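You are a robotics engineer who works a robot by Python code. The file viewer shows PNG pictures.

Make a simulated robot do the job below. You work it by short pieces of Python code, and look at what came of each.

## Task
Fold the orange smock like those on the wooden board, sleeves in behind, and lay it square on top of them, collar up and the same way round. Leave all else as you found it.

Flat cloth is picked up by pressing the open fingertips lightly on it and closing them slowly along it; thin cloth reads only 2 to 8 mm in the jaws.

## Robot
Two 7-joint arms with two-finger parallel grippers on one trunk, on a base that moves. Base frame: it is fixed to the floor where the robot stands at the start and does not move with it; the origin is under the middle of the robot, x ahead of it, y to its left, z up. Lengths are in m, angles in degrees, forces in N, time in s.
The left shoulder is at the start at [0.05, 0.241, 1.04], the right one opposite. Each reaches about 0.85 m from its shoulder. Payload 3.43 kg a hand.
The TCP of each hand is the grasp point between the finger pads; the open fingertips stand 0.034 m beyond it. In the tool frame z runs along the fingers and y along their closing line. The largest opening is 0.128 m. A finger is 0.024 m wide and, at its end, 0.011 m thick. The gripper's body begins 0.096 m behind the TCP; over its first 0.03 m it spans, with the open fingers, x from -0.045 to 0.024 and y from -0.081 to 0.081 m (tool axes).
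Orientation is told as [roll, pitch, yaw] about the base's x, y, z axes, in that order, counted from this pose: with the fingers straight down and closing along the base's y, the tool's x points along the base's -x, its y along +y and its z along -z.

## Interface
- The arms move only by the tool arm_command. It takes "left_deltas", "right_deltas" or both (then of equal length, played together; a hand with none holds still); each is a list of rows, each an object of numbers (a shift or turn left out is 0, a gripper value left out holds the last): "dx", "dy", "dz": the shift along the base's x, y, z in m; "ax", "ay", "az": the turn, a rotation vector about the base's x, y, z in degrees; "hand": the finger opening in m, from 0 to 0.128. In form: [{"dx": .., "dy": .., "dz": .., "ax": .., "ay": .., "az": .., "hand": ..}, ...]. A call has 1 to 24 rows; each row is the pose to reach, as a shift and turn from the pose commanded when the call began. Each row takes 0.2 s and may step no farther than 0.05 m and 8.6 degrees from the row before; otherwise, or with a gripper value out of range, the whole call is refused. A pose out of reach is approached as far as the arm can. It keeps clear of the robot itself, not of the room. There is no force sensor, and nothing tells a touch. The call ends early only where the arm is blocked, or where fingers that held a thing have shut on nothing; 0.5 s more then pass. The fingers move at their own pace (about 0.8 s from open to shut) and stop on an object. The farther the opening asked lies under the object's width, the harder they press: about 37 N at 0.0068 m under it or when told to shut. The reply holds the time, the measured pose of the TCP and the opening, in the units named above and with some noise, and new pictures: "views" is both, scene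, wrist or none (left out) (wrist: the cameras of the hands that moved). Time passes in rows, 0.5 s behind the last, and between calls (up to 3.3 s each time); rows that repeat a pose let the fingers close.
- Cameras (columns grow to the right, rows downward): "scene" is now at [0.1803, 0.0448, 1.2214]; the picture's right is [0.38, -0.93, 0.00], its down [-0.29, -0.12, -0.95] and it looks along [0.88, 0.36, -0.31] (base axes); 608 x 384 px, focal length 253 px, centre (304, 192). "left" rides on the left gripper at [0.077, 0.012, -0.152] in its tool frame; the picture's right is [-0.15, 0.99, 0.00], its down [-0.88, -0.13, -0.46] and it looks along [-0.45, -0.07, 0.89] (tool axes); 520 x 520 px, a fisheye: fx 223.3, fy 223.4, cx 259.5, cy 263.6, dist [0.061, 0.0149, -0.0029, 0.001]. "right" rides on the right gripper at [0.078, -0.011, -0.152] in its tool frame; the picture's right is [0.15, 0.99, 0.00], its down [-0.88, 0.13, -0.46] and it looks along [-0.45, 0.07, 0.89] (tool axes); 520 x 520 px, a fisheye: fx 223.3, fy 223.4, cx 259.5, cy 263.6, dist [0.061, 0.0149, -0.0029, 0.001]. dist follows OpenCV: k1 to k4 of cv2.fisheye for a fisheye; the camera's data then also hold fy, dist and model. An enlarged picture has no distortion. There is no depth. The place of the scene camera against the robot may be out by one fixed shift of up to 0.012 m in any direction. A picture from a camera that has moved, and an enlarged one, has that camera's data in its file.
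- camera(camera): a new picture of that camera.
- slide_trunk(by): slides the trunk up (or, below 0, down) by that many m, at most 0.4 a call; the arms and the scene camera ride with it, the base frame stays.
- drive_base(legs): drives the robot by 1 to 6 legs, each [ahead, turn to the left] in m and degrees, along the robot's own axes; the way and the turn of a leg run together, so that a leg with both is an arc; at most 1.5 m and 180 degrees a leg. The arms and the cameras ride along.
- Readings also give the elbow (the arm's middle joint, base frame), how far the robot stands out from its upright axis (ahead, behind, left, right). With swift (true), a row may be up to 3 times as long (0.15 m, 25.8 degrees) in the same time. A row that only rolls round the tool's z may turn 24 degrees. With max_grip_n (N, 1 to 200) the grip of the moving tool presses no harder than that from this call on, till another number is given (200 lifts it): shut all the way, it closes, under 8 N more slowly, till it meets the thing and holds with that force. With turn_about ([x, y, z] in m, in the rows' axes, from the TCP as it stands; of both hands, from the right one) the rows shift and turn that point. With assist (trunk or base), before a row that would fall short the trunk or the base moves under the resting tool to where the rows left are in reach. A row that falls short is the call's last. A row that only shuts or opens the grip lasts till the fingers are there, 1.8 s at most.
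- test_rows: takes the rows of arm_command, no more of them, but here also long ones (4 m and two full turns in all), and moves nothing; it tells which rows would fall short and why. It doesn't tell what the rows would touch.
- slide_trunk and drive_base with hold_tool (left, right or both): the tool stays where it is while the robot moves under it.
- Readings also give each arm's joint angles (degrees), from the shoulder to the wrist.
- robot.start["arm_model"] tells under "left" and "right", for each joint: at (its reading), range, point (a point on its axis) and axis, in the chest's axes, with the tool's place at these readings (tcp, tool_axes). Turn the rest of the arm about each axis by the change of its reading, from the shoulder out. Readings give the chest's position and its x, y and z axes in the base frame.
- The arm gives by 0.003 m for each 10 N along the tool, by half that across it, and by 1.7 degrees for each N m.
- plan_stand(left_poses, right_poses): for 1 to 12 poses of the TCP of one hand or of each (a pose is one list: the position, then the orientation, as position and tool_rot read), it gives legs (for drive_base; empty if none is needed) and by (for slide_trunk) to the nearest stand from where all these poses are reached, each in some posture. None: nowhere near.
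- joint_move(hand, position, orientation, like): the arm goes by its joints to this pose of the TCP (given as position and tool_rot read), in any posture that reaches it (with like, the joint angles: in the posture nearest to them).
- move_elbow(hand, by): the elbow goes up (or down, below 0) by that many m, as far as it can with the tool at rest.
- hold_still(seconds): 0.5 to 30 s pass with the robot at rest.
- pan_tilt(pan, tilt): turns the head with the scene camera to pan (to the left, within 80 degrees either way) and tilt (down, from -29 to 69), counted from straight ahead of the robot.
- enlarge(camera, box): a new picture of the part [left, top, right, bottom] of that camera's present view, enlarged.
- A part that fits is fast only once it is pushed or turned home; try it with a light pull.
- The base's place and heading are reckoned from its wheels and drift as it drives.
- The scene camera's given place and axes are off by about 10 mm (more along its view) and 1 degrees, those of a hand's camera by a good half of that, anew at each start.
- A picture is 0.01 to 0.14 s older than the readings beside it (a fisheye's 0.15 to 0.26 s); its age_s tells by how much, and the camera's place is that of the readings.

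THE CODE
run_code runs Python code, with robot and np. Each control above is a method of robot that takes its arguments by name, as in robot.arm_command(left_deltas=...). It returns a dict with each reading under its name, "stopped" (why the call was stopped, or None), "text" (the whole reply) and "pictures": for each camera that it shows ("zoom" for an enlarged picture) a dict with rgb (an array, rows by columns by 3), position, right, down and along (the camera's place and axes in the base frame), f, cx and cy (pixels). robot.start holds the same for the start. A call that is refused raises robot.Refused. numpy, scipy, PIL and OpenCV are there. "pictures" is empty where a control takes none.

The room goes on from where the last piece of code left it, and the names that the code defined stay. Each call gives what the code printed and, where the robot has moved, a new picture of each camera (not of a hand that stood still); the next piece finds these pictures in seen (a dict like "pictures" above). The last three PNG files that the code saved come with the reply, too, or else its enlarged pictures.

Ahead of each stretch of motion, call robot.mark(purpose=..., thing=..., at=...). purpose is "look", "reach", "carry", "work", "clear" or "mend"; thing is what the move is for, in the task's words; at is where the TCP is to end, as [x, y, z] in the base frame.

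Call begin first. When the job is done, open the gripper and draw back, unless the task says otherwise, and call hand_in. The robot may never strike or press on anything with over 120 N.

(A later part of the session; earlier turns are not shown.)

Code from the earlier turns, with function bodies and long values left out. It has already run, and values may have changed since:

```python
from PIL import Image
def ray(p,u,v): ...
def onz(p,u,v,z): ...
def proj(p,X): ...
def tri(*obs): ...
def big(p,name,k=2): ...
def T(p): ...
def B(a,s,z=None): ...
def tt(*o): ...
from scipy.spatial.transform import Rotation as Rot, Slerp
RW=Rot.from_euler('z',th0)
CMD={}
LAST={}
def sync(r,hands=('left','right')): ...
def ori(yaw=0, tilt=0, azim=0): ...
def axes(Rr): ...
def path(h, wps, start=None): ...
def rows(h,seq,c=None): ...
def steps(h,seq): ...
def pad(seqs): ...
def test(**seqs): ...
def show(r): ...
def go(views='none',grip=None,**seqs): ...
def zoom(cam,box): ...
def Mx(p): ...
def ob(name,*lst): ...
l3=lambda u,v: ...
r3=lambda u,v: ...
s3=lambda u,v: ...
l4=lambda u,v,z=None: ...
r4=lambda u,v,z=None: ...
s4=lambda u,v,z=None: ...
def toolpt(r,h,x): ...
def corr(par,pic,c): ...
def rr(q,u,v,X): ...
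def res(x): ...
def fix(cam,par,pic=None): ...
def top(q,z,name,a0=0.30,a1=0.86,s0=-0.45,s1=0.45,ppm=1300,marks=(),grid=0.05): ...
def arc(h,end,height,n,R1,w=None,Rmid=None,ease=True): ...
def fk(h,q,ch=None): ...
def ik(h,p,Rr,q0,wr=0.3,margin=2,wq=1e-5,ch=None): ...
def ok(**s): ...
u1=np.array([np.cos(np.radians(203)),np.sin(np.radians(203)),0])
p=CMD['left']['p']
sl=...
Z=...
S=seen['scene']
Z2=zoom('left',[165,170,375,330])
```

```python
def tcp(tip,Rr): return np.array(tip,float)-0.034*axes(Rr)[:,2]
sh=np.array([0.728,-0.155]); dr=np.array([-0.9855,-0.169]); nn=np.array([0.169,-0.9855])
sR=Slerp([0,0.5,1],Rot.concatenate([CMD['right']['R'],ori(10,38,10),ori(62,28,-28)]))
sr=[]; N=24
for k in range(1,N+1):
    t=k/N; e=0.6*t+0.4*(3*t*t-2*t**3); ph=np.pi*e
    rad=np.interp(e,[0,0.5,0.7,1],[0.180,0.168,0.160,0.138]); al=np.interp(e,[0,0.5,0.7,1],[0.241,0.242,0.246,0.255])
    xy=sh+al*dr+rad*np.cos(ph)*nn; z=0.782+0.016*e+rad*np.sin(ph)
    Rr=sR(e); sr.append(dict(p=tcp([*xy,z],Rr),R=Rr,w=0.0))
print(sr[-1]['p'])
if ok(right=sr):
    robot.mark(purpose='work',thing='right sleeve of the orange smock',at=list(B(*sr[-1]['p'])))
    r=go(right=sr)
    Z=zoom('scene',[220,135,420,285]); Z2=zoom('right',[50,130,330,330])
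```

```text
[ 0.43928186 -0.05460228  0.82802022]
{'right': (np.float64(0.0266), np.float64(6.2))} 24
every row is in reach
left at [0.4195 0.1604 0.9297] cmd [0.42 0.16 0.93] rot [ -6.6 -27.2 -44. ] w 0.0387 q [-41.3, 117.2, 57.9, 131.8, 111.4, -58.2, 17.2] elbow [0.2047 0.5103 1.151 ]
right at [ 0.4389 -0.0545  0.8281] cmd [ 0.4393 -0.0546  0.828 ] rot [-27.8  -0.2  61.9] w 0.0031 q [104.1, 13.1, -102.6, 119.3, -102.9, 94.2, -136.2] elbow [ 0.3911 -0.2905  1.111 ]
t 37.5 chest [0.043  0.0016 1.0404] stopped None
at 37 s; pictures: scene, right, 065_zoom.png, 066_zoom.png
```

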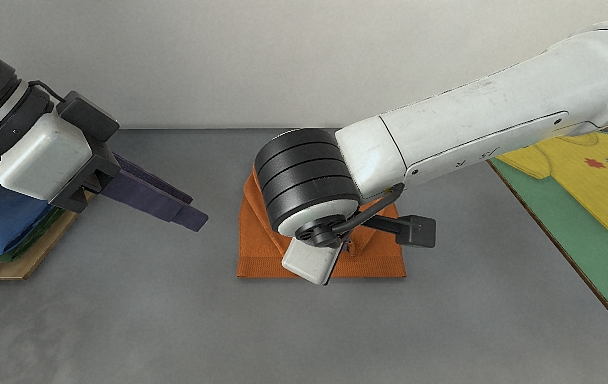

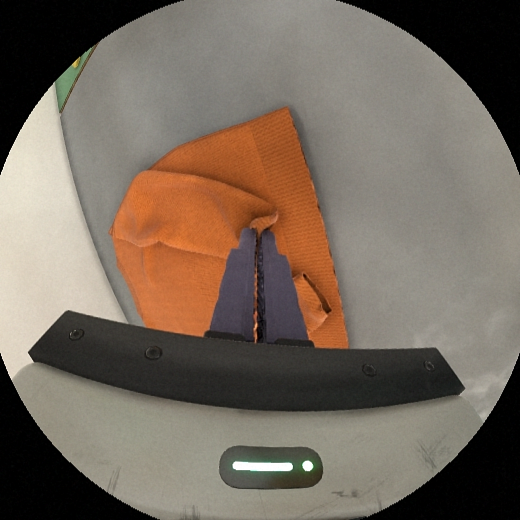

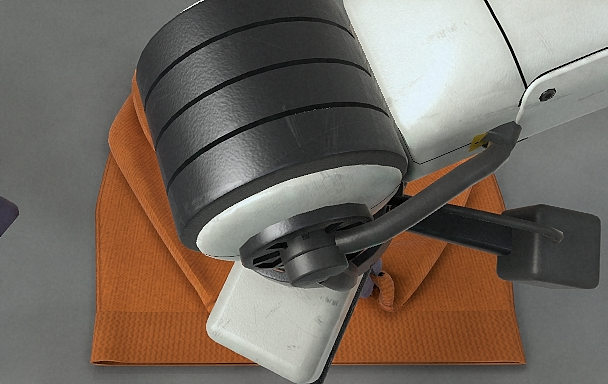

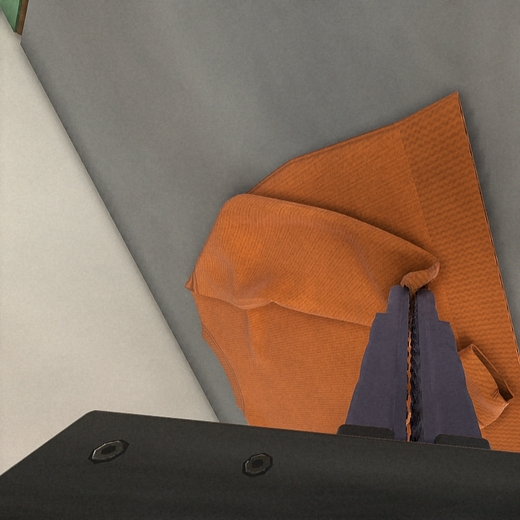

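```python
u1=np.array([np.cos(np.radians(152)),np.sin(np.radians(152)),0]); p=CMD['right']['p']
sr=path('right',[(4,p+0.014*u1+[0,0,0.004],None,0.034),(2,p+0.026*u1+[0,0,0.035],None,None),(9,[0.50,-0.27,0.92],ori(5,18,20),0.04)])
if ok(right=sr):
    robot.mark(purpose='clear',thing='right sleeve of the orange smock',at=list(B(0.50,-0.27,0.92)))
    r=go(right=sr)
    S=robot.camera(camera='scene')['pictures']['scene']; Z=zoom('scene',[220,135,420,285])
    im=top(fix('scene',S,Z),0.789,'a.png',a0=0.37,a1=0.80,s0=-0.22,s1=0.2,ppm=2000,marks=[(a,0.053) for a in np.arange(0.4,0.76,0.03)]+[(a,-0.103) for a in np.arange(0.4,0.76,0.03)])
    Image.fromarray(Z['rgb']).save('b.png')
```

```text
{'right': (np.float64(0.05), np.float64(7.0))} 15
every row is in reach
left at [0.4195 0.1603 0.9298] cmd [0.42 0.16 0.93] rot [ -6.6 -27.2 -43.9] w 0.0387 q [-41.3, 117.2, 57.9, 131.8, 111.5, -58.2, 17.2] elbow [0.2047 0.5103 1.151 ]
right at [ 0.4998 -0.2704  0.9201] cmd [ 0.5  -0.27  0.92] rot [  4.9 -17.3   4.1] w 0.04 q [103.5, 65.4, -85.6, 115.7, -86.8, 87.0, -133.8] elbow [ 0.2359 -0.5135  1.0759]
t 41.2 chest [0.043  0.0015 1.0399] stopped None
at 41 s; pictures: scene, right, a.png, b.png
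```

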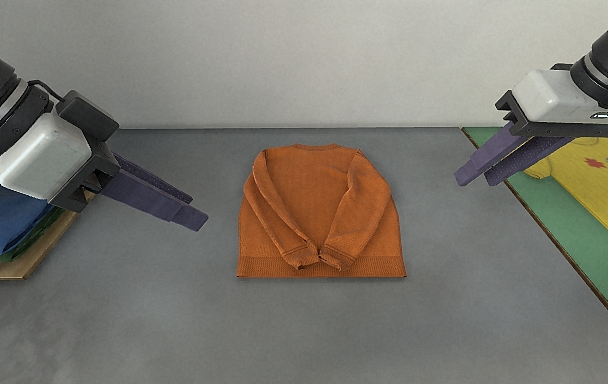

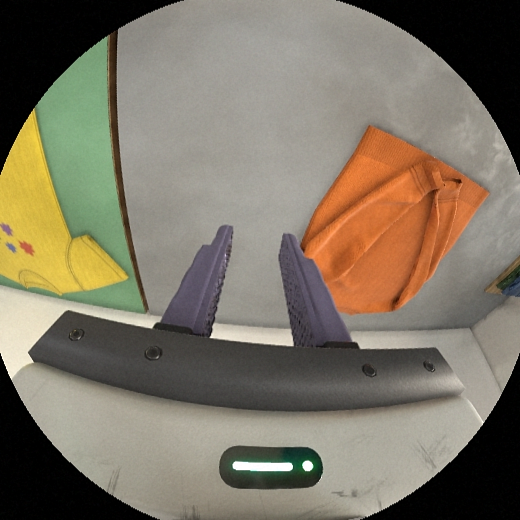

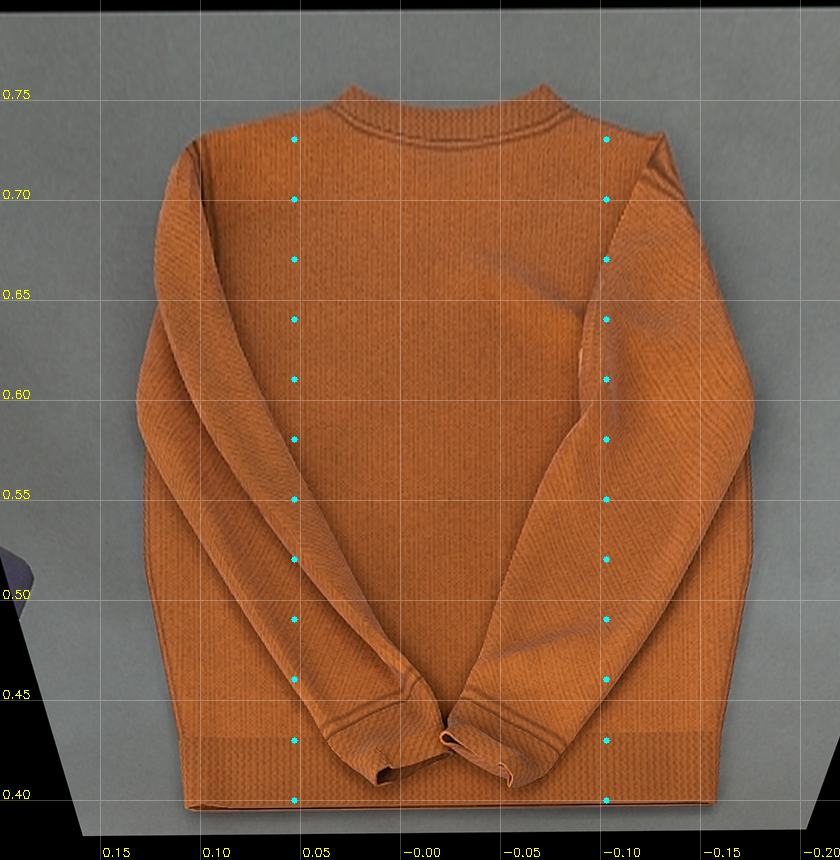

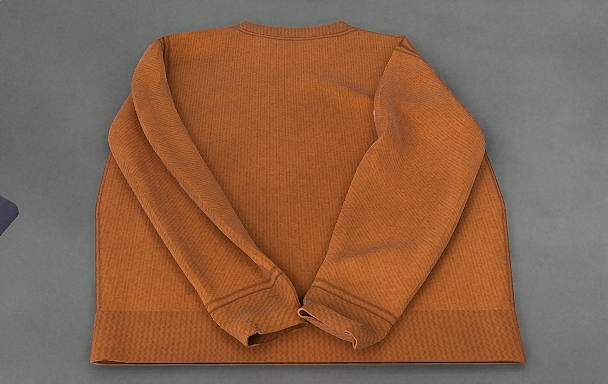

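```python
ql=np.array(LAST['r']['left_joint angles']); qr=np.array(LAST['r']['right_joint angles'])
Rs=ori(-62,10,-62)
poses=dict(hover=([0.535,0.11,0.93],Rs),stroke=([0.545,0.097,0.828],Rs),
 farL=([0.66,0.115,0.815],ori(0,25,0)),nearL=([0.445,0.10,0.815],ori(0,0,0)),farR=([0.66,-0.15,0.815],ori(0,35,-20)),nearR=([0.44,-0.15,0.815],ori(0,20,-20)),
 hem=([0.40,0.025,0.815],ori(-90,30,-25)),hemend=([0.72,0.025,0.83],ori(-90,40,-20)),
 pick=([0.56,-0.025,0.81],ori(-90,45,0)),pickup=([0.5,0.1,1.05],ori(-90,20,0)),mid=([0.5,0.3,1.07],ori(0,20,0)),over=([0.57,0.54,1.05],ori(90,30,0)),end=([0.40,0.54,0.87],ori(90,45,0)))
for seed in([100,40,-90,100,90,-90,0],[100,40,-90,100,-90,90,150],[100,40,-90,100,-90,90,-150]):
    q=np.array(seed,float); print(seed)
    for n,(p,Rr) in poses.items():
        q,e,a,_,pts=ik('left',np.array(p),Rr,q,wq=1e-5); print('  ',n,q,e,a,pts[3].round(2))
```

```text
[100, 40, -90, 100, 90, -90, 0]
   hover [101.8  32.7 -84.   92.5 100.7 -91.8  -0.6] 0.0 0.0 [0.36 0.39 1.1 ]
   stroke [ 92.3  31.6 -89.5  93.5  92.1 -81.6  -0.1] 0.0 0.0 [0.37 0.39 1.05]
   farL [ 88.5  25.2 -89.8  82.5  67.2 -76.3  60.1] 0.0 0.0 [0.38 0.36 1.03]
   nearL [ 90.2  31.9 -88.2 110.6  90.8 -91.7  78.7] 0.0 0.0 [0.37 0.39 1.04]
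   farR [ 89.5 -11.7 -96.3  54.2  65.3 -61.7  74.2] 0.0 0.0 [0.39 0.16 1.03]
   nearR [ 94.6  -8.9 -94.4  91.3  74.5 -81.6 102.2] 0.0 0.0 [0.4  0.18 1.06]
   hem [ 114.2   20.2 -114.8  136.7   61.6  -64.5   35.4] 0.0 0.0 [0.37 0.33 1.15]
   hemend [ 100.7   14.3 -113.1   73.3   74.6  -43.8  -18.1] 0.0 0.0 [0.39 0.3  1.09]
   pick [ 105.     3.4 -116.   103.9   52.7  -74.    23. ] 0.0 0.0 [0.39 0.24 1.11]
   pickup [121.4  28.8 -85.   99.4 101.6 -98.6 -18.1] 0.0 0.0 [0.33 0.38 1.19]
   mid [ 126.4   57.6  -88.4  101.7  102.  -103.3   45.6] 0.0 0.0 [0.24 0.49 1.15]
   over [122.3  71.4 -92.   73.4  90.7 -90.3  92. ] 0.0 0.0 [0.19 0.53 1.1 ]
   end [ 121.4  127.1 -105.5  122.5   82.5  -63.4   86.1] 0.0 0.0 [-0.05  0.5   0.95]
[100, 40, -90, 100, -90, 90, 150]
   hover [ 128.    27.6 -120.8   92.4  -55.    69.7  170. ] 0.0 0.0 [0.32 0.37 1.21]
   stroke [ 122.5   21.  -132.1   93.4  -55.9   53.2  170. ] 0.0 0.0 [0.35 0.34 1.19]
   farL [ 109.9   16.9 -145.    58.6  -22.2   40.4  170. ] 0.0674 25.5 [0.38 0.32 1.13]
   nearL [ 118.    25.5 -145.    85.1  -20.6   54.5  170. ] 0.0873 37.6 [0.35 0.37 1.16]
   farR [  98.3  -13.9 -112.2   54.3   81.4  -52.9   77.3] 0.0 0.0 [0.39 0.15 1.08]
   nearR [ 109.5  -11.7 -107.    91.3   88.6  -66.3  104.5] 0.0 0.0 [0.38 0.16 1.13]
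   hem [ 132.1    9.4 -128.5  136.7   62.2  -45.9   47.4] 0.0 0.0 [0.33 0.28 1.24]
   hemend [ 107.9   10.3 -126.    73.3   83.8  -35.6  -15.6] 0.0 0.0 [0.39 0.28 1.12]
   pick [ 114.5   -2.2 -125.1  103.9   58.9  -64.6   29.8] 0.0 0.0 [0.38 0.21 1.16]
   pickup [129.3  28.8 -94.9  99.4 107.3 -91.7 -19.9] 0.0 0.0 [0.31 0.38 1.22]
   mid [ 137.    57.1 -102.2  101.7  106.4  -97.5   44.1] 0.0 0.0 [0.22 0.49 1.17]
   over [ 133.5   70.8 -107.7   73.4   95.6  -86.6   91.8] 0.0 0.0 [0.18 0.53 1.12]
   end [ 128.4  128.4 -108.4  122.5   80.4  -68.    85.3] 0.0 0.0 [-0.04  0.5   0.92]
[100, 40, -90, 100, -90, 90, -150]
   hover [  90.2   30.4  -67.8   98.5  -90.   102.2 -170. ] 0.0214 4.6 [0.37 0.38 1.05]
   stroke [  95.5   31.7  -93.7   99.8  -90.    78.7 -170. ] 0.018 4.8 [0.37 0.39 1.06]
   farL [  91.5   25.1  -94.3   82.5 -109.9   73.6 -118.9] 0.0 0.0 [0.38 0.36 1.05]
   nearL [  94.1   31.9  -92.6  110.5  -86.9   88.4 -101.5] 0.0 0.0 [0.37 0.39 1.06]
   farR [  91.4  -12.   -99.6   54.2 -111.4   59.9 -105. ] 0.0 0.0 [0.39 0.16 1.04]
   nearR [  97.8   -9.2  -97.1   91.2 -102.5   78.4  -77.1] 0.0 0.0 [0.39 0.17 1.08]
   hem [ 118.3   18.3 -118.   136.7 -117.9   60.6 -142.2] 0.0 0.0 [0.36 0.32 1.17]
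   hemend [ 117.9    2.1 -145.    80.5 -103.5   21.2 -170. ] 0.0129 4.2 [0.37 0.24 1.17]
   pick [ 127.8  -13.9 -137.7  103.9 -112.8   48.4 -140.4] 0.0 0.0 [0.34 0.16 1.21]
   pickup [ 108.    23.3  -67.4  113.4  -87.8  113.  -170. ] 0.064 12.0 [0.37 0.35 1.14]
   mid [ 109.5   55.5  -66.1  101.6  -85.3  113.  -133. ] 0.0 0.0 [0.27 0.49 1.11]
   over [104.3  70.3 -66.7  73.3 -97.5  96.5 -88.4] 0.0 0.0 [0.21 0.53 1.08]
   end [108.7 125.4 -99.7 122.5 -93.9  55.6 -93.1] 0.0 0.0 [-0.06  0.51  0.98]
at 41 s; pictures: none, as the robot has not moved
```

```python
qh,e,a,_,_=ik('left',np.array([0.535,0.11,0.93]),Rs,[105,35,-90,95,100,-88,0])
print(qh)
for t in np.linspace(0,1,9):
    q=ql+(qh-ql)*t; p,Rr,pts=fk('left',q); print(round(t,2),p.round(3),axes(Rr)[:,2].round(2),'elbow',pts[3].round(2),'wrist',pts[5].round(2))
```

```text
[105.   32.9 -88.5  92.5 103.4 -89.   -1.2]
0.0 [0.419 0.161 0.93 ] [ 0.25 -0.4  -0.88] elbow [0.2  0.51 1.15] wrist [0.36 0.25 1.14]
0.12 [0.454 0.249 0.947] [ 0.37 -0.36 -0.86] elbow [0.15 0.54 1.13] wrist [0.37 0.33 1.15]
0.25 [0.466 0.306 0.946] [ 0.42 -0.39 -0.82] elbow [0.11 0.55 1.08] wrist [0.37 0.4  1.14]
0.38 [0.477 0.32  0.928] [ 0.41 -0.49 -0.77] elbow [0.12 0.55 1.02] wrist [0.38 0.43 1.11]
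0.5 [0.494 0.289 0.911] [ 0.34 -0.6  -0.73] elbow [0.15 0.54 0.98] wrist [0.41 0.43 1.08]
0.62 [0.509 0.229 0.904] [ 0.22 -0.66 -0.72] elbow [0.21 0.52 0.96] wrist [0.46 0.39 1.07]
0.75 [0.517 0.164 0.907] [ 0.08 -0.62 -0.78] elbow [0.28 0.48 0.98] wrist [0.5  0.31 1.09]
0.88 [0.522 0.118 0.913] [ 0.02 -0.45 -0.89] elbow [0.33 0.44 1.03] wrist [0.52 0.22 1.12]
1.0 [0.535 0.11  0.93 ] [ 0.08 -0.15 -0.98] elbow [0.35 0.39 1.11] wrist [0.52 0.15 1.16]
at 41 s; pictures: none, as the robot has not moved
```

```python
def eul(Rr): return [float(v) for v in (RW*Rr).as_euler('xyz',degrees=True)]
robot.mark(purpose='mend',thing='pleat in the left sleeve of the orange smock',at=list(B(0.535,0.11,0.92)))
r=robot.joint_move(hand='left',position=[float(v) for v in B(0.535,0.11,0.92)],orientation=eul(Rs),like=[float(v) for v in qh]); LAST['r']=r
CMD['left']=dict(p=np.array([0.535,0.11,0.92]),R=Rs,w=0.04); show(r)
Lp=robot.camera(camera='left')['pictures']['left']; Z2=zoom('left',[150,150,400,330])
```

```text
left at [0.5349 0.1105 0.9202] cmd [0.535 0.11  0.92 ] rot [ -0.1 -10.1 -61.8] w 0.0387 q [104.0, 33.4, -88.7, 93.3, 102.6, -88.2, -0.9] elbow [0.3544 0.397  1.105 ]
right at [ 0.4998 -0.2702  0.9201] cmd [ 0.5  -0.27  0.92] rot [  4.9 -17.4   4.1] w 0.04 q [105.1, 65.4, -87.4, 115.7, -86.4, 86.5, -133.8] elbow [ 0.2347 -0.5129  1.078 ]
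t 46.6 chest [0.043  0.0016 1.0392] stopped None
at 47 s; pictures: scene, left, 075_zoom.png
```

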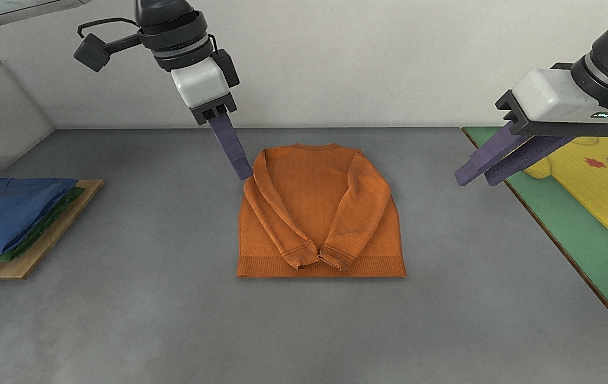

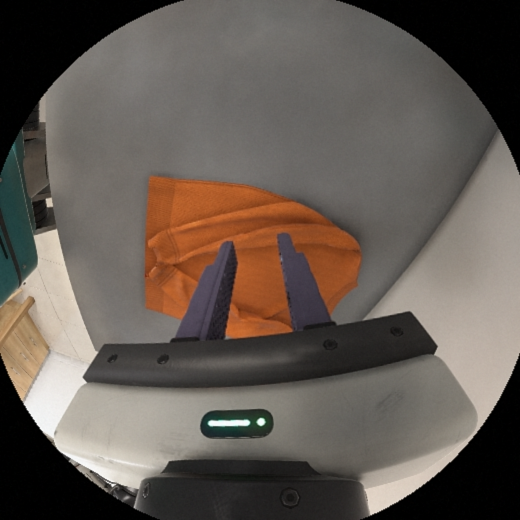

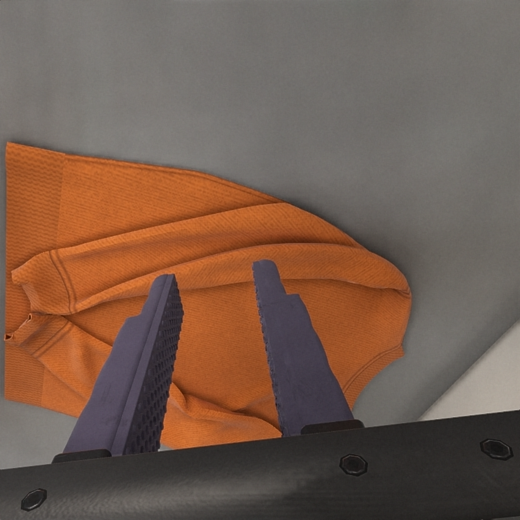

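```python
def curve_tri(q1,pts1,q2,poly2,zs=np.arange(0.78,0.86,0.0005)):
    poly=np.array(poly2,float); t=np.linspace(0,len(poly)-1,400); P=np.stack([np.interp(t,np.arange(len(poly)),poly[:,k]) for k in(0,1)],1)
    for u,v in pts1:
        X=np.array([onz(q1,u,v,z) for z in zs]); uv=proj(q2,X); d=np.linalg.norm(uv[:,None]-P[None],axis=2).min(1); i=d.argmin(); print(T(X[i]),round(d[i],1))
qs=fix('scene',S,Z); qw=fix('left',Lp,Z2)
print('pleat edge'); curve_tri(qw,[(120,280),(180,260),(260,246),(340,246)],qs,[(133,85),(137,115),(152,150),(175,185),(205,218),(240,252),(272,278)])
print('under edge'); curve_tri(qw,[(60,249),(150,229),(230,210),(280,203)],qs,[(108,140),(122,178),(150,222),(180,265),(208,308)])
```

```text
pleat edge
[0.4867 0.0419 0.8155] 0.0
[0.5245 0.068  0.808 ] 0.2
[0.5768 0.0959 0.8045] 0.1
[0.6331 0.1143 0.803 ] 0.1
under edge
[0.4396 0.0455 0.8025] 0.0
[0.4983 0.0888 0.8155] 0.1
[0.547  0.1139 0.8025] 0.1
[0.5796 0.1276 0.796 ] 0.1
at 47 s; pictures: none, as the robot has not moved
```

```python
d=np.array([0.47,-0.883,0]); t0=np.array([0.538,0.094,0.7915])
sl=path('left',[(4,tcp(t0+[0,0,0.012]-0.002*d,Rs),None,0.05),(2,tcp(t0+0.002*d,Rs),None,None),(6,tcp(t0+0.062*d+[0,0,0.002],Rs),None,None),(3,tcp(t0+0.080*d+[0,0,0.035],Rs),None,None),(3,[0.60,0.06,0.91],ori(-45,12,-35),None)])
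if ok(left=sl):
    r=go(left=sl)
    S=robot.camera(camera='scene')['pictures']['scene']; Z=zoom('scene',[220,135,420,285]); Z2=zoom('left',[80,100,400,330])
```

```text
{'left': (np.float64(0.0286), np.float64(5.8))} 18
every row is in reach
left at [0.6007 0.0603 0.9102] cmd [0.6  0.06 0.91] rot [  2.1 -11.7 -45. ] w 0.0499 q [103.4, 19.8, -92.1, 76.9, 97.2, -84.3, 12.7] elbow [0.3839 0.3289 1.11  ]
right at [ 0.4998 -0.2703  0.9198] cmd [ 0.5  -0.27  0.92] rot [  4.9 -17.4   4.1] w 0.04 q [104.9, 65.5, -87.5, 115.8, -86.6, 86.2, -133.8] elbow [ 0.2347 -0.5129  1.079 ]
t 50.7 chest [0.0432 0.0016 1.0408] stopped None
at 51 s; pictures: scene, left, 080_zoom.png, 081_zoom.png
```

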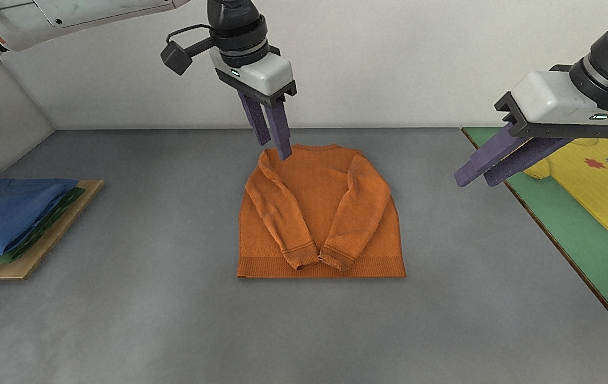

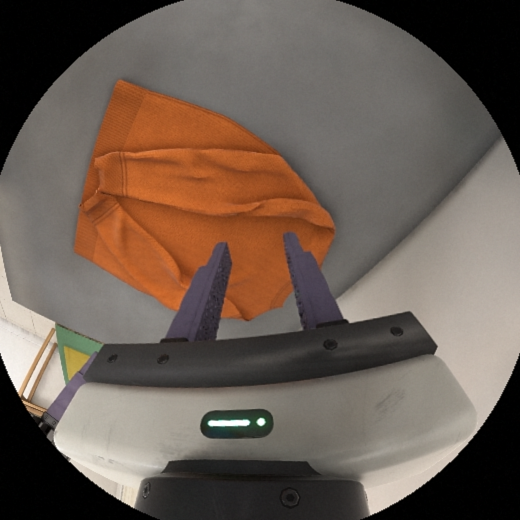

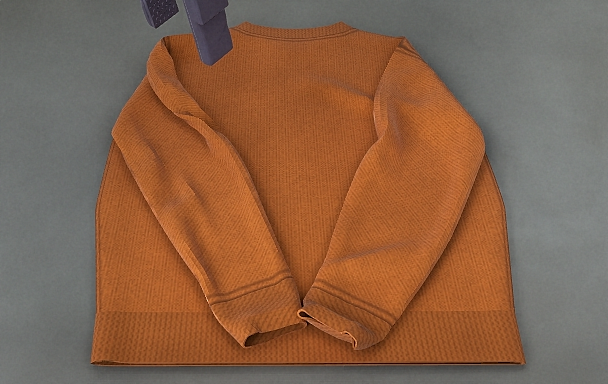

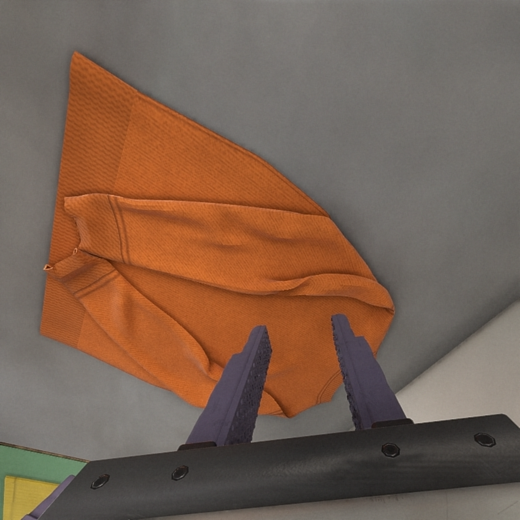

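```python
Lp=seen['left']; Rp=robot.camera(camera='right')['pictures']['right']; Z3=zoom('right',[290,115,500,325])
qs=fix('scene',S,Z); qw=fix('left',Lp,Z2); qr_=fix('right',Rp,Z3)
print('shL',tt((qs,162,38),(qw,394,311))); print('pitL',tt((qs,111,133),(qw,329,217))); print('hemL',tt((qs,91,362),(qw,73,50)))
print('collarL',tt((qs,243,22),(qw,339,394)),'collarR',tt((qs,339,19),(qw,290,416)))
curve_tri(qw,[(345,238),(362,260),(378,281)],qs,[(111,133),(125,105),(146,78),(148,60),(162,38)])
a=top(qs,0.789,'a.png',a0=0.37,a1=0.80,s0=-0.22,s1=0.2,ppm=1500); b=top(qw,0.789,'a.png',a0=0.37,a1=0.80,s0=-0.22,s1=0.2,ppm=1500)
Image.fromarray(np.hstack([a,b])).save('a.png'); Image.fromarray(Z3['rgb']).save('b.png')
```

```text
shL (array([0.7106, 0.0988, 0.8027]), array([0.0009, 0.0009]))
pitL (array([0.5932, 0.1279, 0.7926]), array([0.0007, 0.0007]))
hemL (array([0.3967, 0.1056, 0.7896]), array([0.0013, 0.0013]))
collarL (array([0.6842, 0.0158, 0.8562]), array([0.0156, 0.0156])) collarR (array([ 0.6794, -0.0618,  0.8501]), array([0.0043, 0.0043]))
[0.6167 0.1227 0.7955] 0.1
[0.6466 0.1167 0.791 ] 0.1
[0.6769 0.1106 0.791 ] 0.1
at 51 s; pictures: a.png, b.png
```

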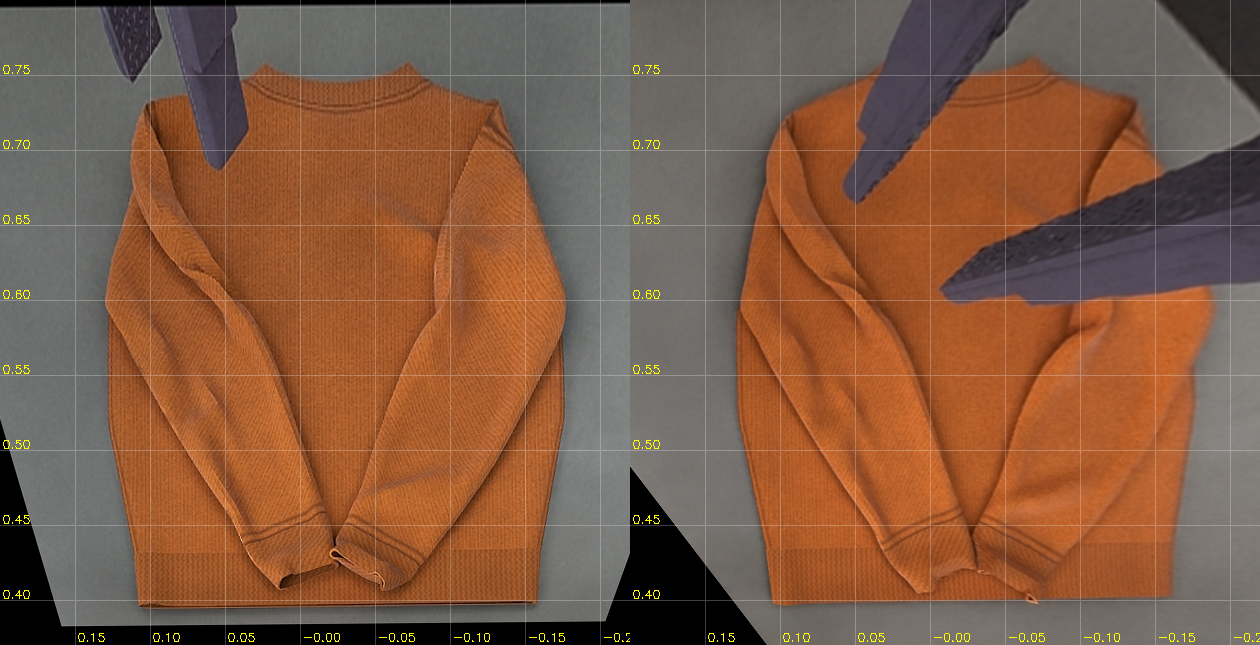

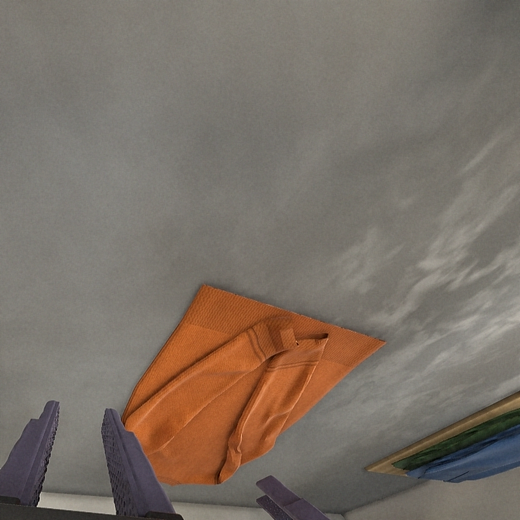

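```python
def lean(fwd=0,left=0,yaw=0):
    # yaw, then point the fingers to the left by 'left' and ahead by 'fwd'
    return Rot.from_euler('y',-fwd,degrees=True)*Rot.from_euler('x',left,degrees=True)*Rot.from_euler('z',yaw,degrees=True)
def byf(P,Rr,w,side): return np.array(P,float)-axes(Rr)@np.array([0,side*w/2,0.034])
def segd(p1,p2,q1,q2):
    t=np.linspace(0,1,25)[:,None]; return np.linalg.norm((p1+(p2-p1)*t)[:,None]-(q1+(q2-q1)*t)[None],axis=2).min()
def caps(h,q):
    p,Rr,pts=fk(h,q); M=axes(Rr); f=lambda *x:p+M@np.array(x); sy=0.012 if h=='left' else -0.011
    return [('upper',pts[1],pts[3],0.055),('fore',pts[3],pts[5],0.05),('wrist',pts[5],f(0,0,-0.16),0.05),('body',f(-0.01,-0.06,-0.125),f(-0.01,0.06,-0.125),0.04),('cam',f(0.09,sy,-0.165),f(0.085,sy,-0.16),0.032),('fing',f(0,0,-0.09),f(0,0,0.02),0.022)]
def clear(sl,sr,every=3):
    r=LAST['r']; q={'left':np.array(r['left_joint angles']),'right':np.array(r['right_joint angles'])}; s,n=pad(dict(left=sl,right=sr))
    for i in sorted(set(list(range(every-1,n,every))+[n-1])):
        e={}
        for h in q: q[h],e[h],_,_,_=ik(h,s[h][i]['p'],s[h][i]['R'],q[h])
        m=min((round(segd(a[1],a[2],b[1],b[2])-a[3]-b[3],3),a[0],b[0]) for a in caps('left',q['left']) for b in caps('right',q['right']))
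        print(i,m,e,q['left'],q['right'])
RfL=lean(12,-8); RnL=lean(12,0)
PfL=np.array([0.668,0.087,0.7855]); PnL=np.array([0.438,0.089,0.7818])
up=np.array([0,0,1.])
apL=path('left',[(9,byf(PfL+0.06*up,RfL,0.036,-1),RfL,0.036),(4,byf(PfL+0.015*up,RfL,0.036,-1),None,None),(2,byf(PfL,RfL,0.036,-1),None,None)])
apR=path('right',[(6,[0.46,-0.06,0.905],lean(14,2,2),0.034),(5,byf(PnL+0.045*up+[0,-0.008,0],RnL,0.03,-1),RnL,0.03),(2,byf(PnL+0.012*up,RnL,0.03,-1),None,None),(2,byf(PnL,RnL,0.03,-1),None,None)])
def foldarc(P0,P1,Ra,Rb,hgt,n,w=0.0):
    sl=Slerp([0,1],Rot.concatenate([Ra,Rb])); out=[]
    for k in range(1,n+1):
        t=k/n; e=0.6*t+0.4*(3*t*t-2*t**3); f=(1-np.cos(np.pi*e))/2
        P=np.array(P0)+(np.array(P1)-np.array(P0))*f+up*hgt*np.sin(np.pi*e); Rr=sl(e); out.append(dict(p=tcp(P,Rr),R=Rr,w=w))
    return out
fL=foldarc(PfL+[0,0.006,0],[0.672,0.024,0.808],RfL,lean(22,25),0.03,12); fR=foldarc(PnL+[0,0.006,0],[0.436,0.024,0.802],RnL,lean(16,35),0.028,12)
clear(apL+fL,apR+fR); ok(left=apL+fL,right=apR+fR)
```

```text
2 (np.float64(0.127), 'body', 'body') {'left': 0.0, 'right': 0.0} [102.4  20.5 -92.6  70.6  97.1 -83.1  20.1] [ 106.2   47.8  -88.4  118.9  -87.3   87.8 -112. ]
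5 (np.float64(0.117), 'body', 'body') {'left': 0.0, 'right': 0.0} [100.9  20.8 -93.4  66.2  96.7 -81.2  30. ] [106.4  27.8 -89.6 113.9 -87.3  88.6 -95.9]
8 (np.float64(0.054), 'cam', 'body') {'left': 0.0, 'right': 0.0} [ 99.4  21.4 -94.3  65.8  95.8 -78.6  43.7] [105.    5.9 -91.  101.4 -88.1  88.  -85.4]
11 (np.float64(0.054), 'cam', 'body') {'left': 0.0, 'right': 0.0} [ 96.5  21.8 -95.6  67.   94.  -75.3  44.4] [101.4  -4.  -94.3  93.2 -90.8  85.7 -82.7]
14 (np.float64(0.054), 'cam', 'body') {'left': 0.0, 'right': 0.0} [ 94.2  21.9 -96.6  67.3  92.7 -72.7  44.7] [ 98.9  -4.8 -97.   93.  -93.4  83.4 -81.8]
17 (np.float64(0.05), 'cam', 'body') {'left': 0.0, 'right': 0.0} [ 98.2  15.4 -99.   66.1  89.6 -77.3  51.6] [ 99.2   5.  -94.3 103.6 -95.7  79.  -81.2]
20 (np.float64(0.047), 'cam', 'body') {'left': 0.0, 'right': 0.0} [ 101.3    4.4 -102.1   59.5   86.7  -83.4   57.1] [ 97.6  19.1 -91.5 115.9 -99.1  72.  -83.1]
23 (np.float64(0.043), 'cam', 'body') {'left': 0.0, 'right': 0.0} [ 100.5   -8.6 -106.3   47.6   83.5  -88.1   59.1] [  92.7   33.5  -91.   125.1 -103.9   62.   -88.3]
26 (np.float64(0.036), 'fore', 'body') {'left': 0.0, 'right': 0.0} [  97.1  -17.3 -110.6   37.4   80.5  -90.3   59. ] [  86.9   41.3  -92.2  128.  -108.6   52.3  -93.3]
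{'left': (np.float64(0.0158), np.float64(4.9)), 'right': (np.float64(0.0407), np.float64(3.5))} 27
every row is in reach
at 51 s; pictures: scene
```

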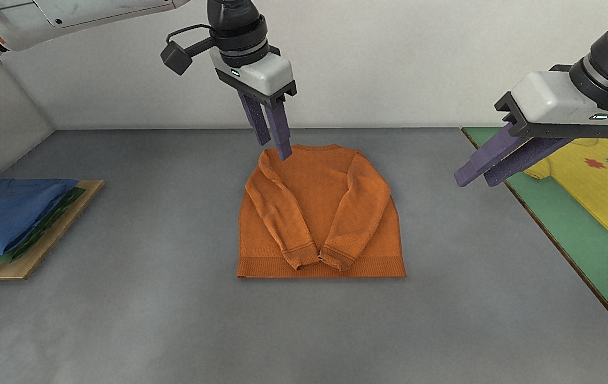

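```python
robot.mark(purpose='reach',thing='left side of the orange smock',at=list(B(*apL[-1]['p'])))
r=go(left=apL,right=apR)
Z1=zoom('left',[170,150,350,330]); Z2=zoom('right',[170,150,350,330])
```

```text
left at [0.6614 0.1092 0.8185] cmd [0.6615 0.1096 0.816 ] rot [ -8.  -12.3   0. ] w 0.0347 q [93.8, 22.1, -95.7, 67.6, 91.8, -73.2, 45.0] elbow [0.3871 0.3407 1.058 ]
right at [0.4304 0.1041 0.8177] cmd [0.4309 0.104  0.8151] rot [  0.1 -12.2  -0. ] w 0.0301 q [98.8, -4.7, -96.5, 93.2, -93.7, 83.9, -81.7] elbow [ 0.3971 -0.1939  1.085 ]
t 54.0 chest [0.0422 0.0016 1.0403] stopped None
at 54 s; pictures: scene, right, left, 088_zoom.png, 089_zoom.png
```

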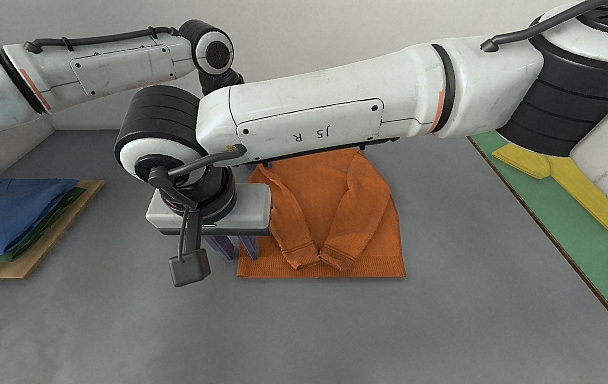

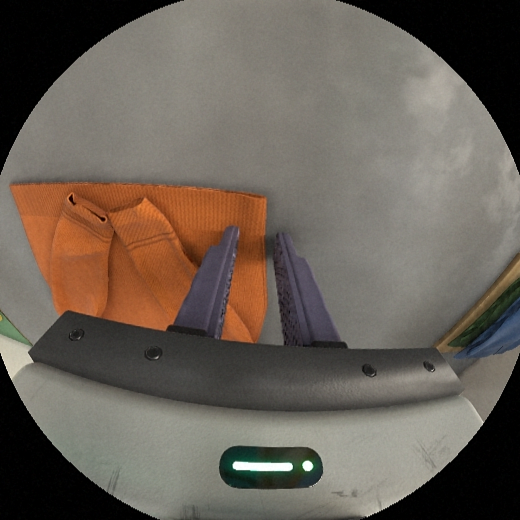

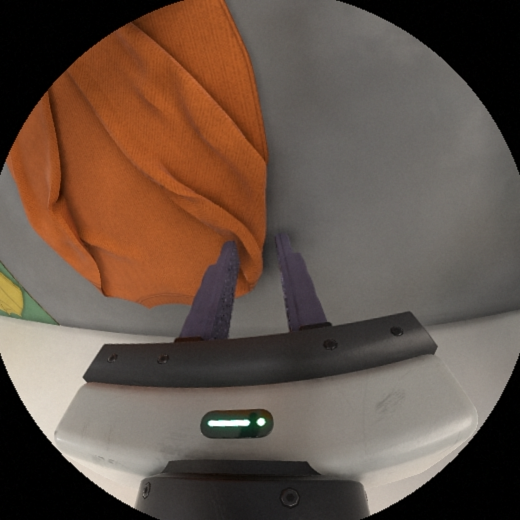

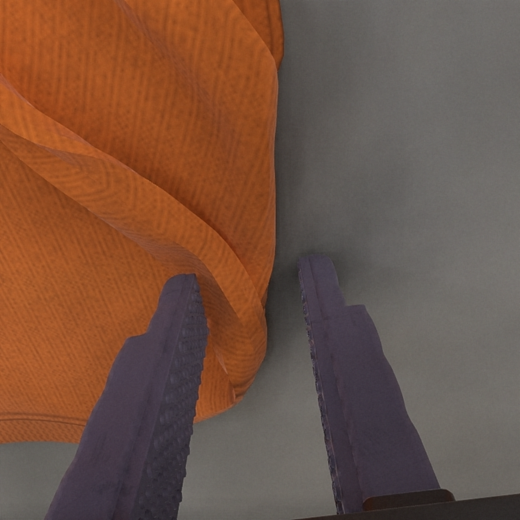

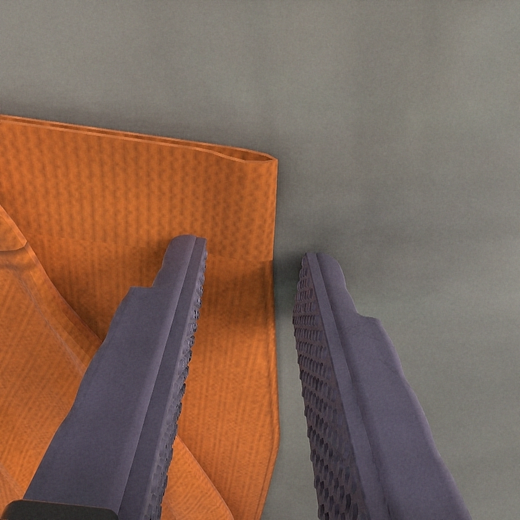

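```python
def closing(P0,P1,Rr,w0,side,n=6,wend=0.0):
    out=[]
    for k in range(1,n+1):
        f=k/n; w=w0+(wend-w0)*f; out.append(dict(p=byf(np.array(P0)+(np.array(P1)-np.array(P0))*f,Rr,max(w,0.003),side),R=Rr,w=w))
    return out+[out[-1]]
PfL1=PfL+[0,0.005,-0.0025]; PnL1=PnL+[0,0.004,0.0005]
cl=closing(PfL,PfL1,RfL,0.036,-1); cr=closing(PnL,PnL1,RnL,0.03,-1)
robot.mark(purpose='work',thing='left side of the orange smock',at=list(B(*cl[-1]['p'])))
r=go(left=cl,right=cr)
Z1=zoom('left',[170,150,350,330]); Z2=zoom('right',[170,150,350,330])
```

```text
left at [0.6615 0.0994 0.8188] cmd [0.661  0.0982 0.8157] rot [ -8.1 -12.1   0.2] w 0.0062 q [93.7, 20.6, -95.4, 66.7, 91.8, -73.5, 45.6] elbow [0.3898 0.3332 1.057 ]
right at [0.4306 0.0952 0.8178] cmd [0.4309 0.0945 0.8156] rot [  0.2 -12.2   0.1] w 0.0025 q [98.9, -2.9, -96.6, 95.1, -93.8, 83.7, -81.6] elbow [ 0.3985 -0.204   1.086 ]
t 60.6 chest [0.0424 0.0017 1.0401] stopped None
at 61 s; pictures: scene, right, left, 092_zoom.png, 093_zoom.png
```

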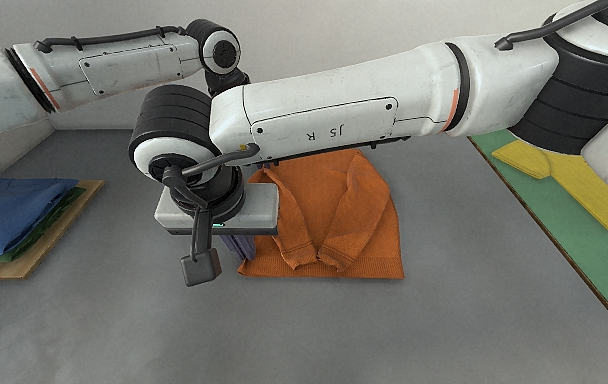

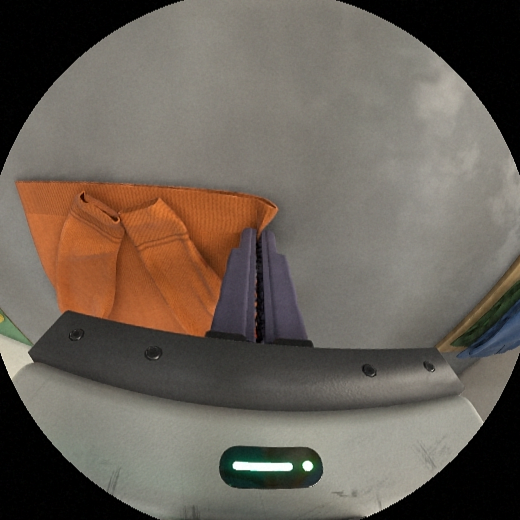

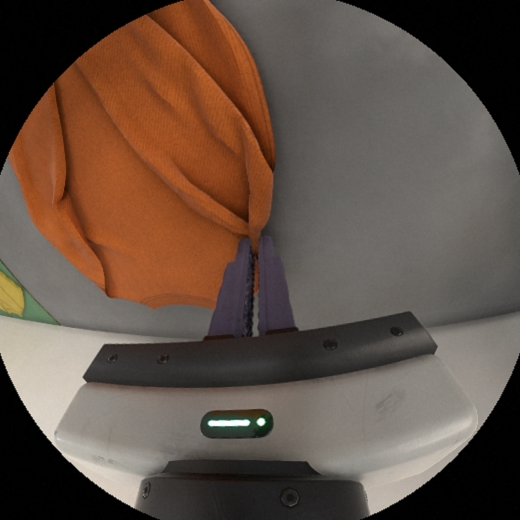

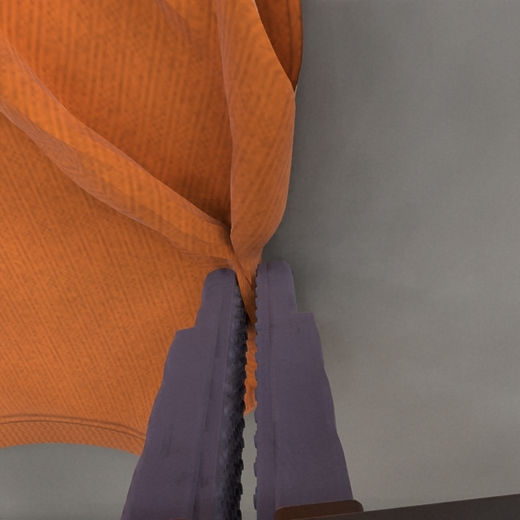

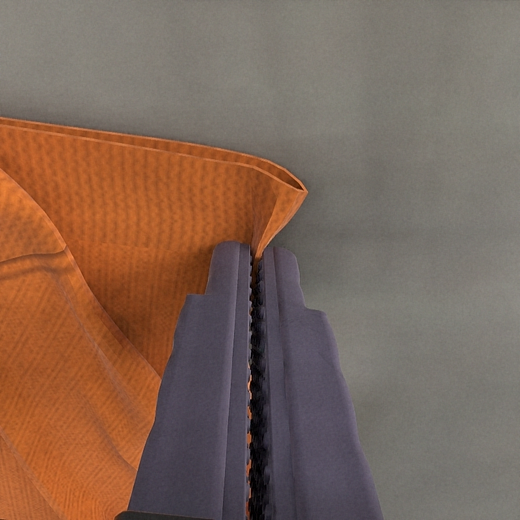

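```python
def tip(h): c=CMD[h]; return c['p']+0.034*axes(c['R'])[:,2]
fL=foldarc(tip('left')+[0,0,0.002],[0.671,0.022,0.808],RfL,lean(22,24),0.034,14); fR=foldarc(tip('right')+[0,0,0.002],[0.436,0.025,0.803],RnL,lean(16,35),0.032,14)
if ok(left=fL,right=fR):
    robot.mark(purpose='work',thing='left side of the orange smock',at=list(B(*fL[-1]['p'])))
    r=go(left=fL,right=fR)
    Z1=zoom('left',[100,0,420,320]); Z2=zoom('right',[130,110,390,370]); Z=zoom('scene',[220,135,420,285])
```

```text
{'left': (np.float64(0.0119), np.float64(2.9)), 'right': (np.float64(0.0114), np.float64(3.0))} 14
every row is in reach
left at [0.6596 0.0075 0.8371] cmd [0.6594 0.0082 0.8368] rot [ 24.2 -22.1   0.1] w 0.0056 q [97.1, -16.4, -109.0, 38.8, 79.4, -90.4, 59.7] elbow [0.3834 0.1366 1.069 ]
right at [0.4282 0.0056 0.8301] cmd [0.4283 0.0055 0.8298] rot [ 34.9 -16.   -0.3] w 0.0022 q [85.9, 41.0, -90.7, 128.1, -108.9, 53.6, -92.8] elbow [ 0.3392 -0.4279  1.022 ]
t 63.9 chest [0.043  0.0016 1.0397] stopped None
at 64 s; pictures: scene, right, left, 097_zoom.png, 098_zoom.png, 099_zoom.png
```

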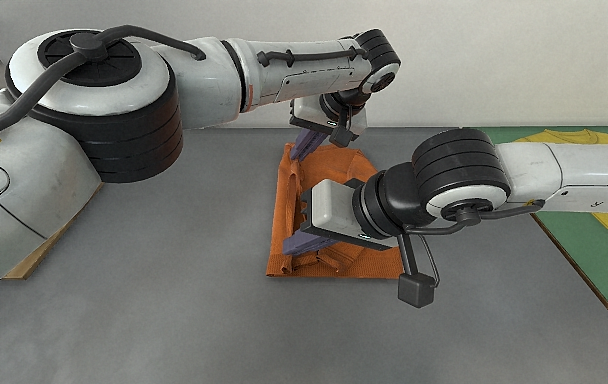

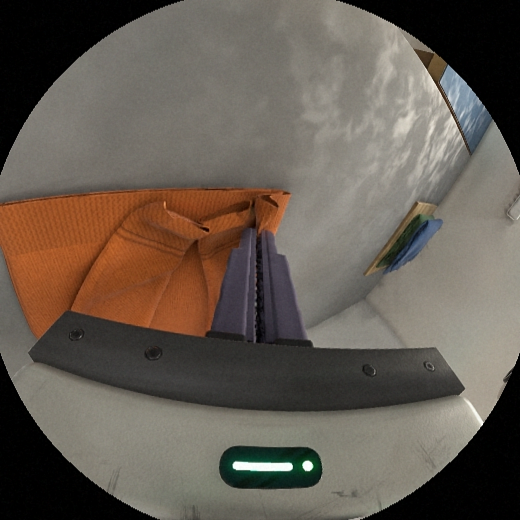

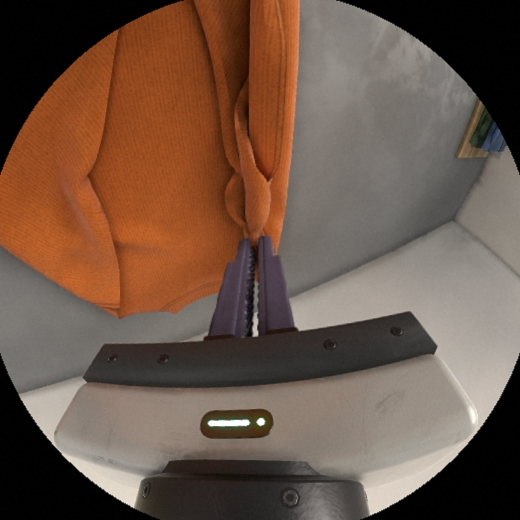

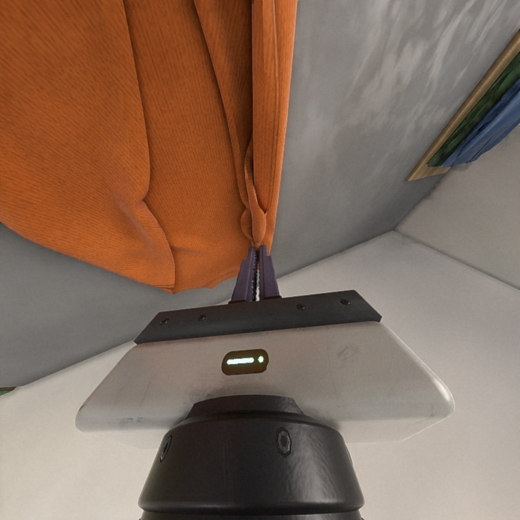

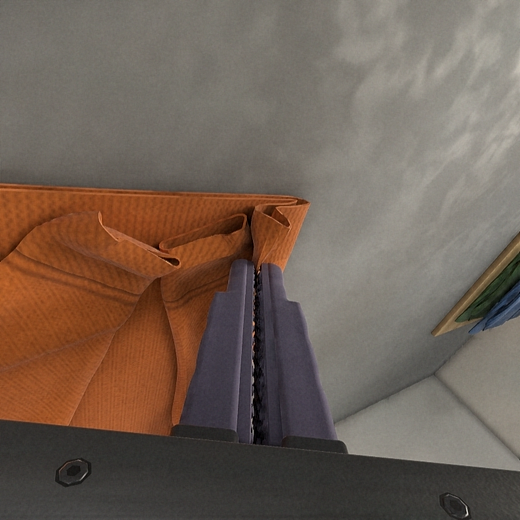

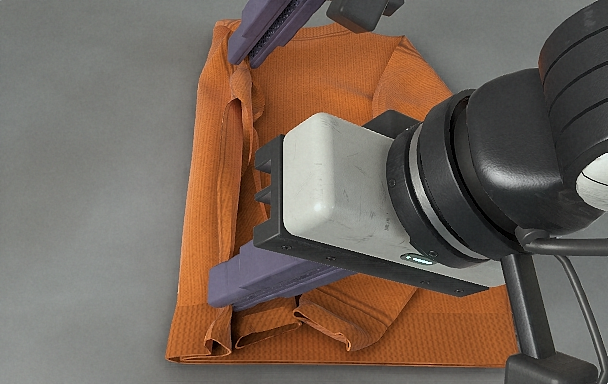

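```python
S=seen['scene']; qs=fix('scene',S,Z)
im=top(qs,0.789,'a.png',a0=0.37,a1=0.80,s0=-0.22,s1=0.12,ppm=2000)
Z1=zoom('left',[190,20,340,270]); Image.fromarray(Z1['rgb']).save('b.png')
for u,v in[(165,357),(178,290),(186,190),(197,90),(215,25),(520,362)]: print(T(onz(qs,u,v,0.789)))
```

```text
[0.3995 0.0619 0.789 ]
[0.4468 0.0587 0.789 ]
[0.534  0.0616 0.789 ]
[0.6502 0.0627 0.789 ]
[0.749  0.0529 0.789 ]
[ 0.3982 -0.1547  0.789 ]
at 64 s; pictures: a.png, b.png
```

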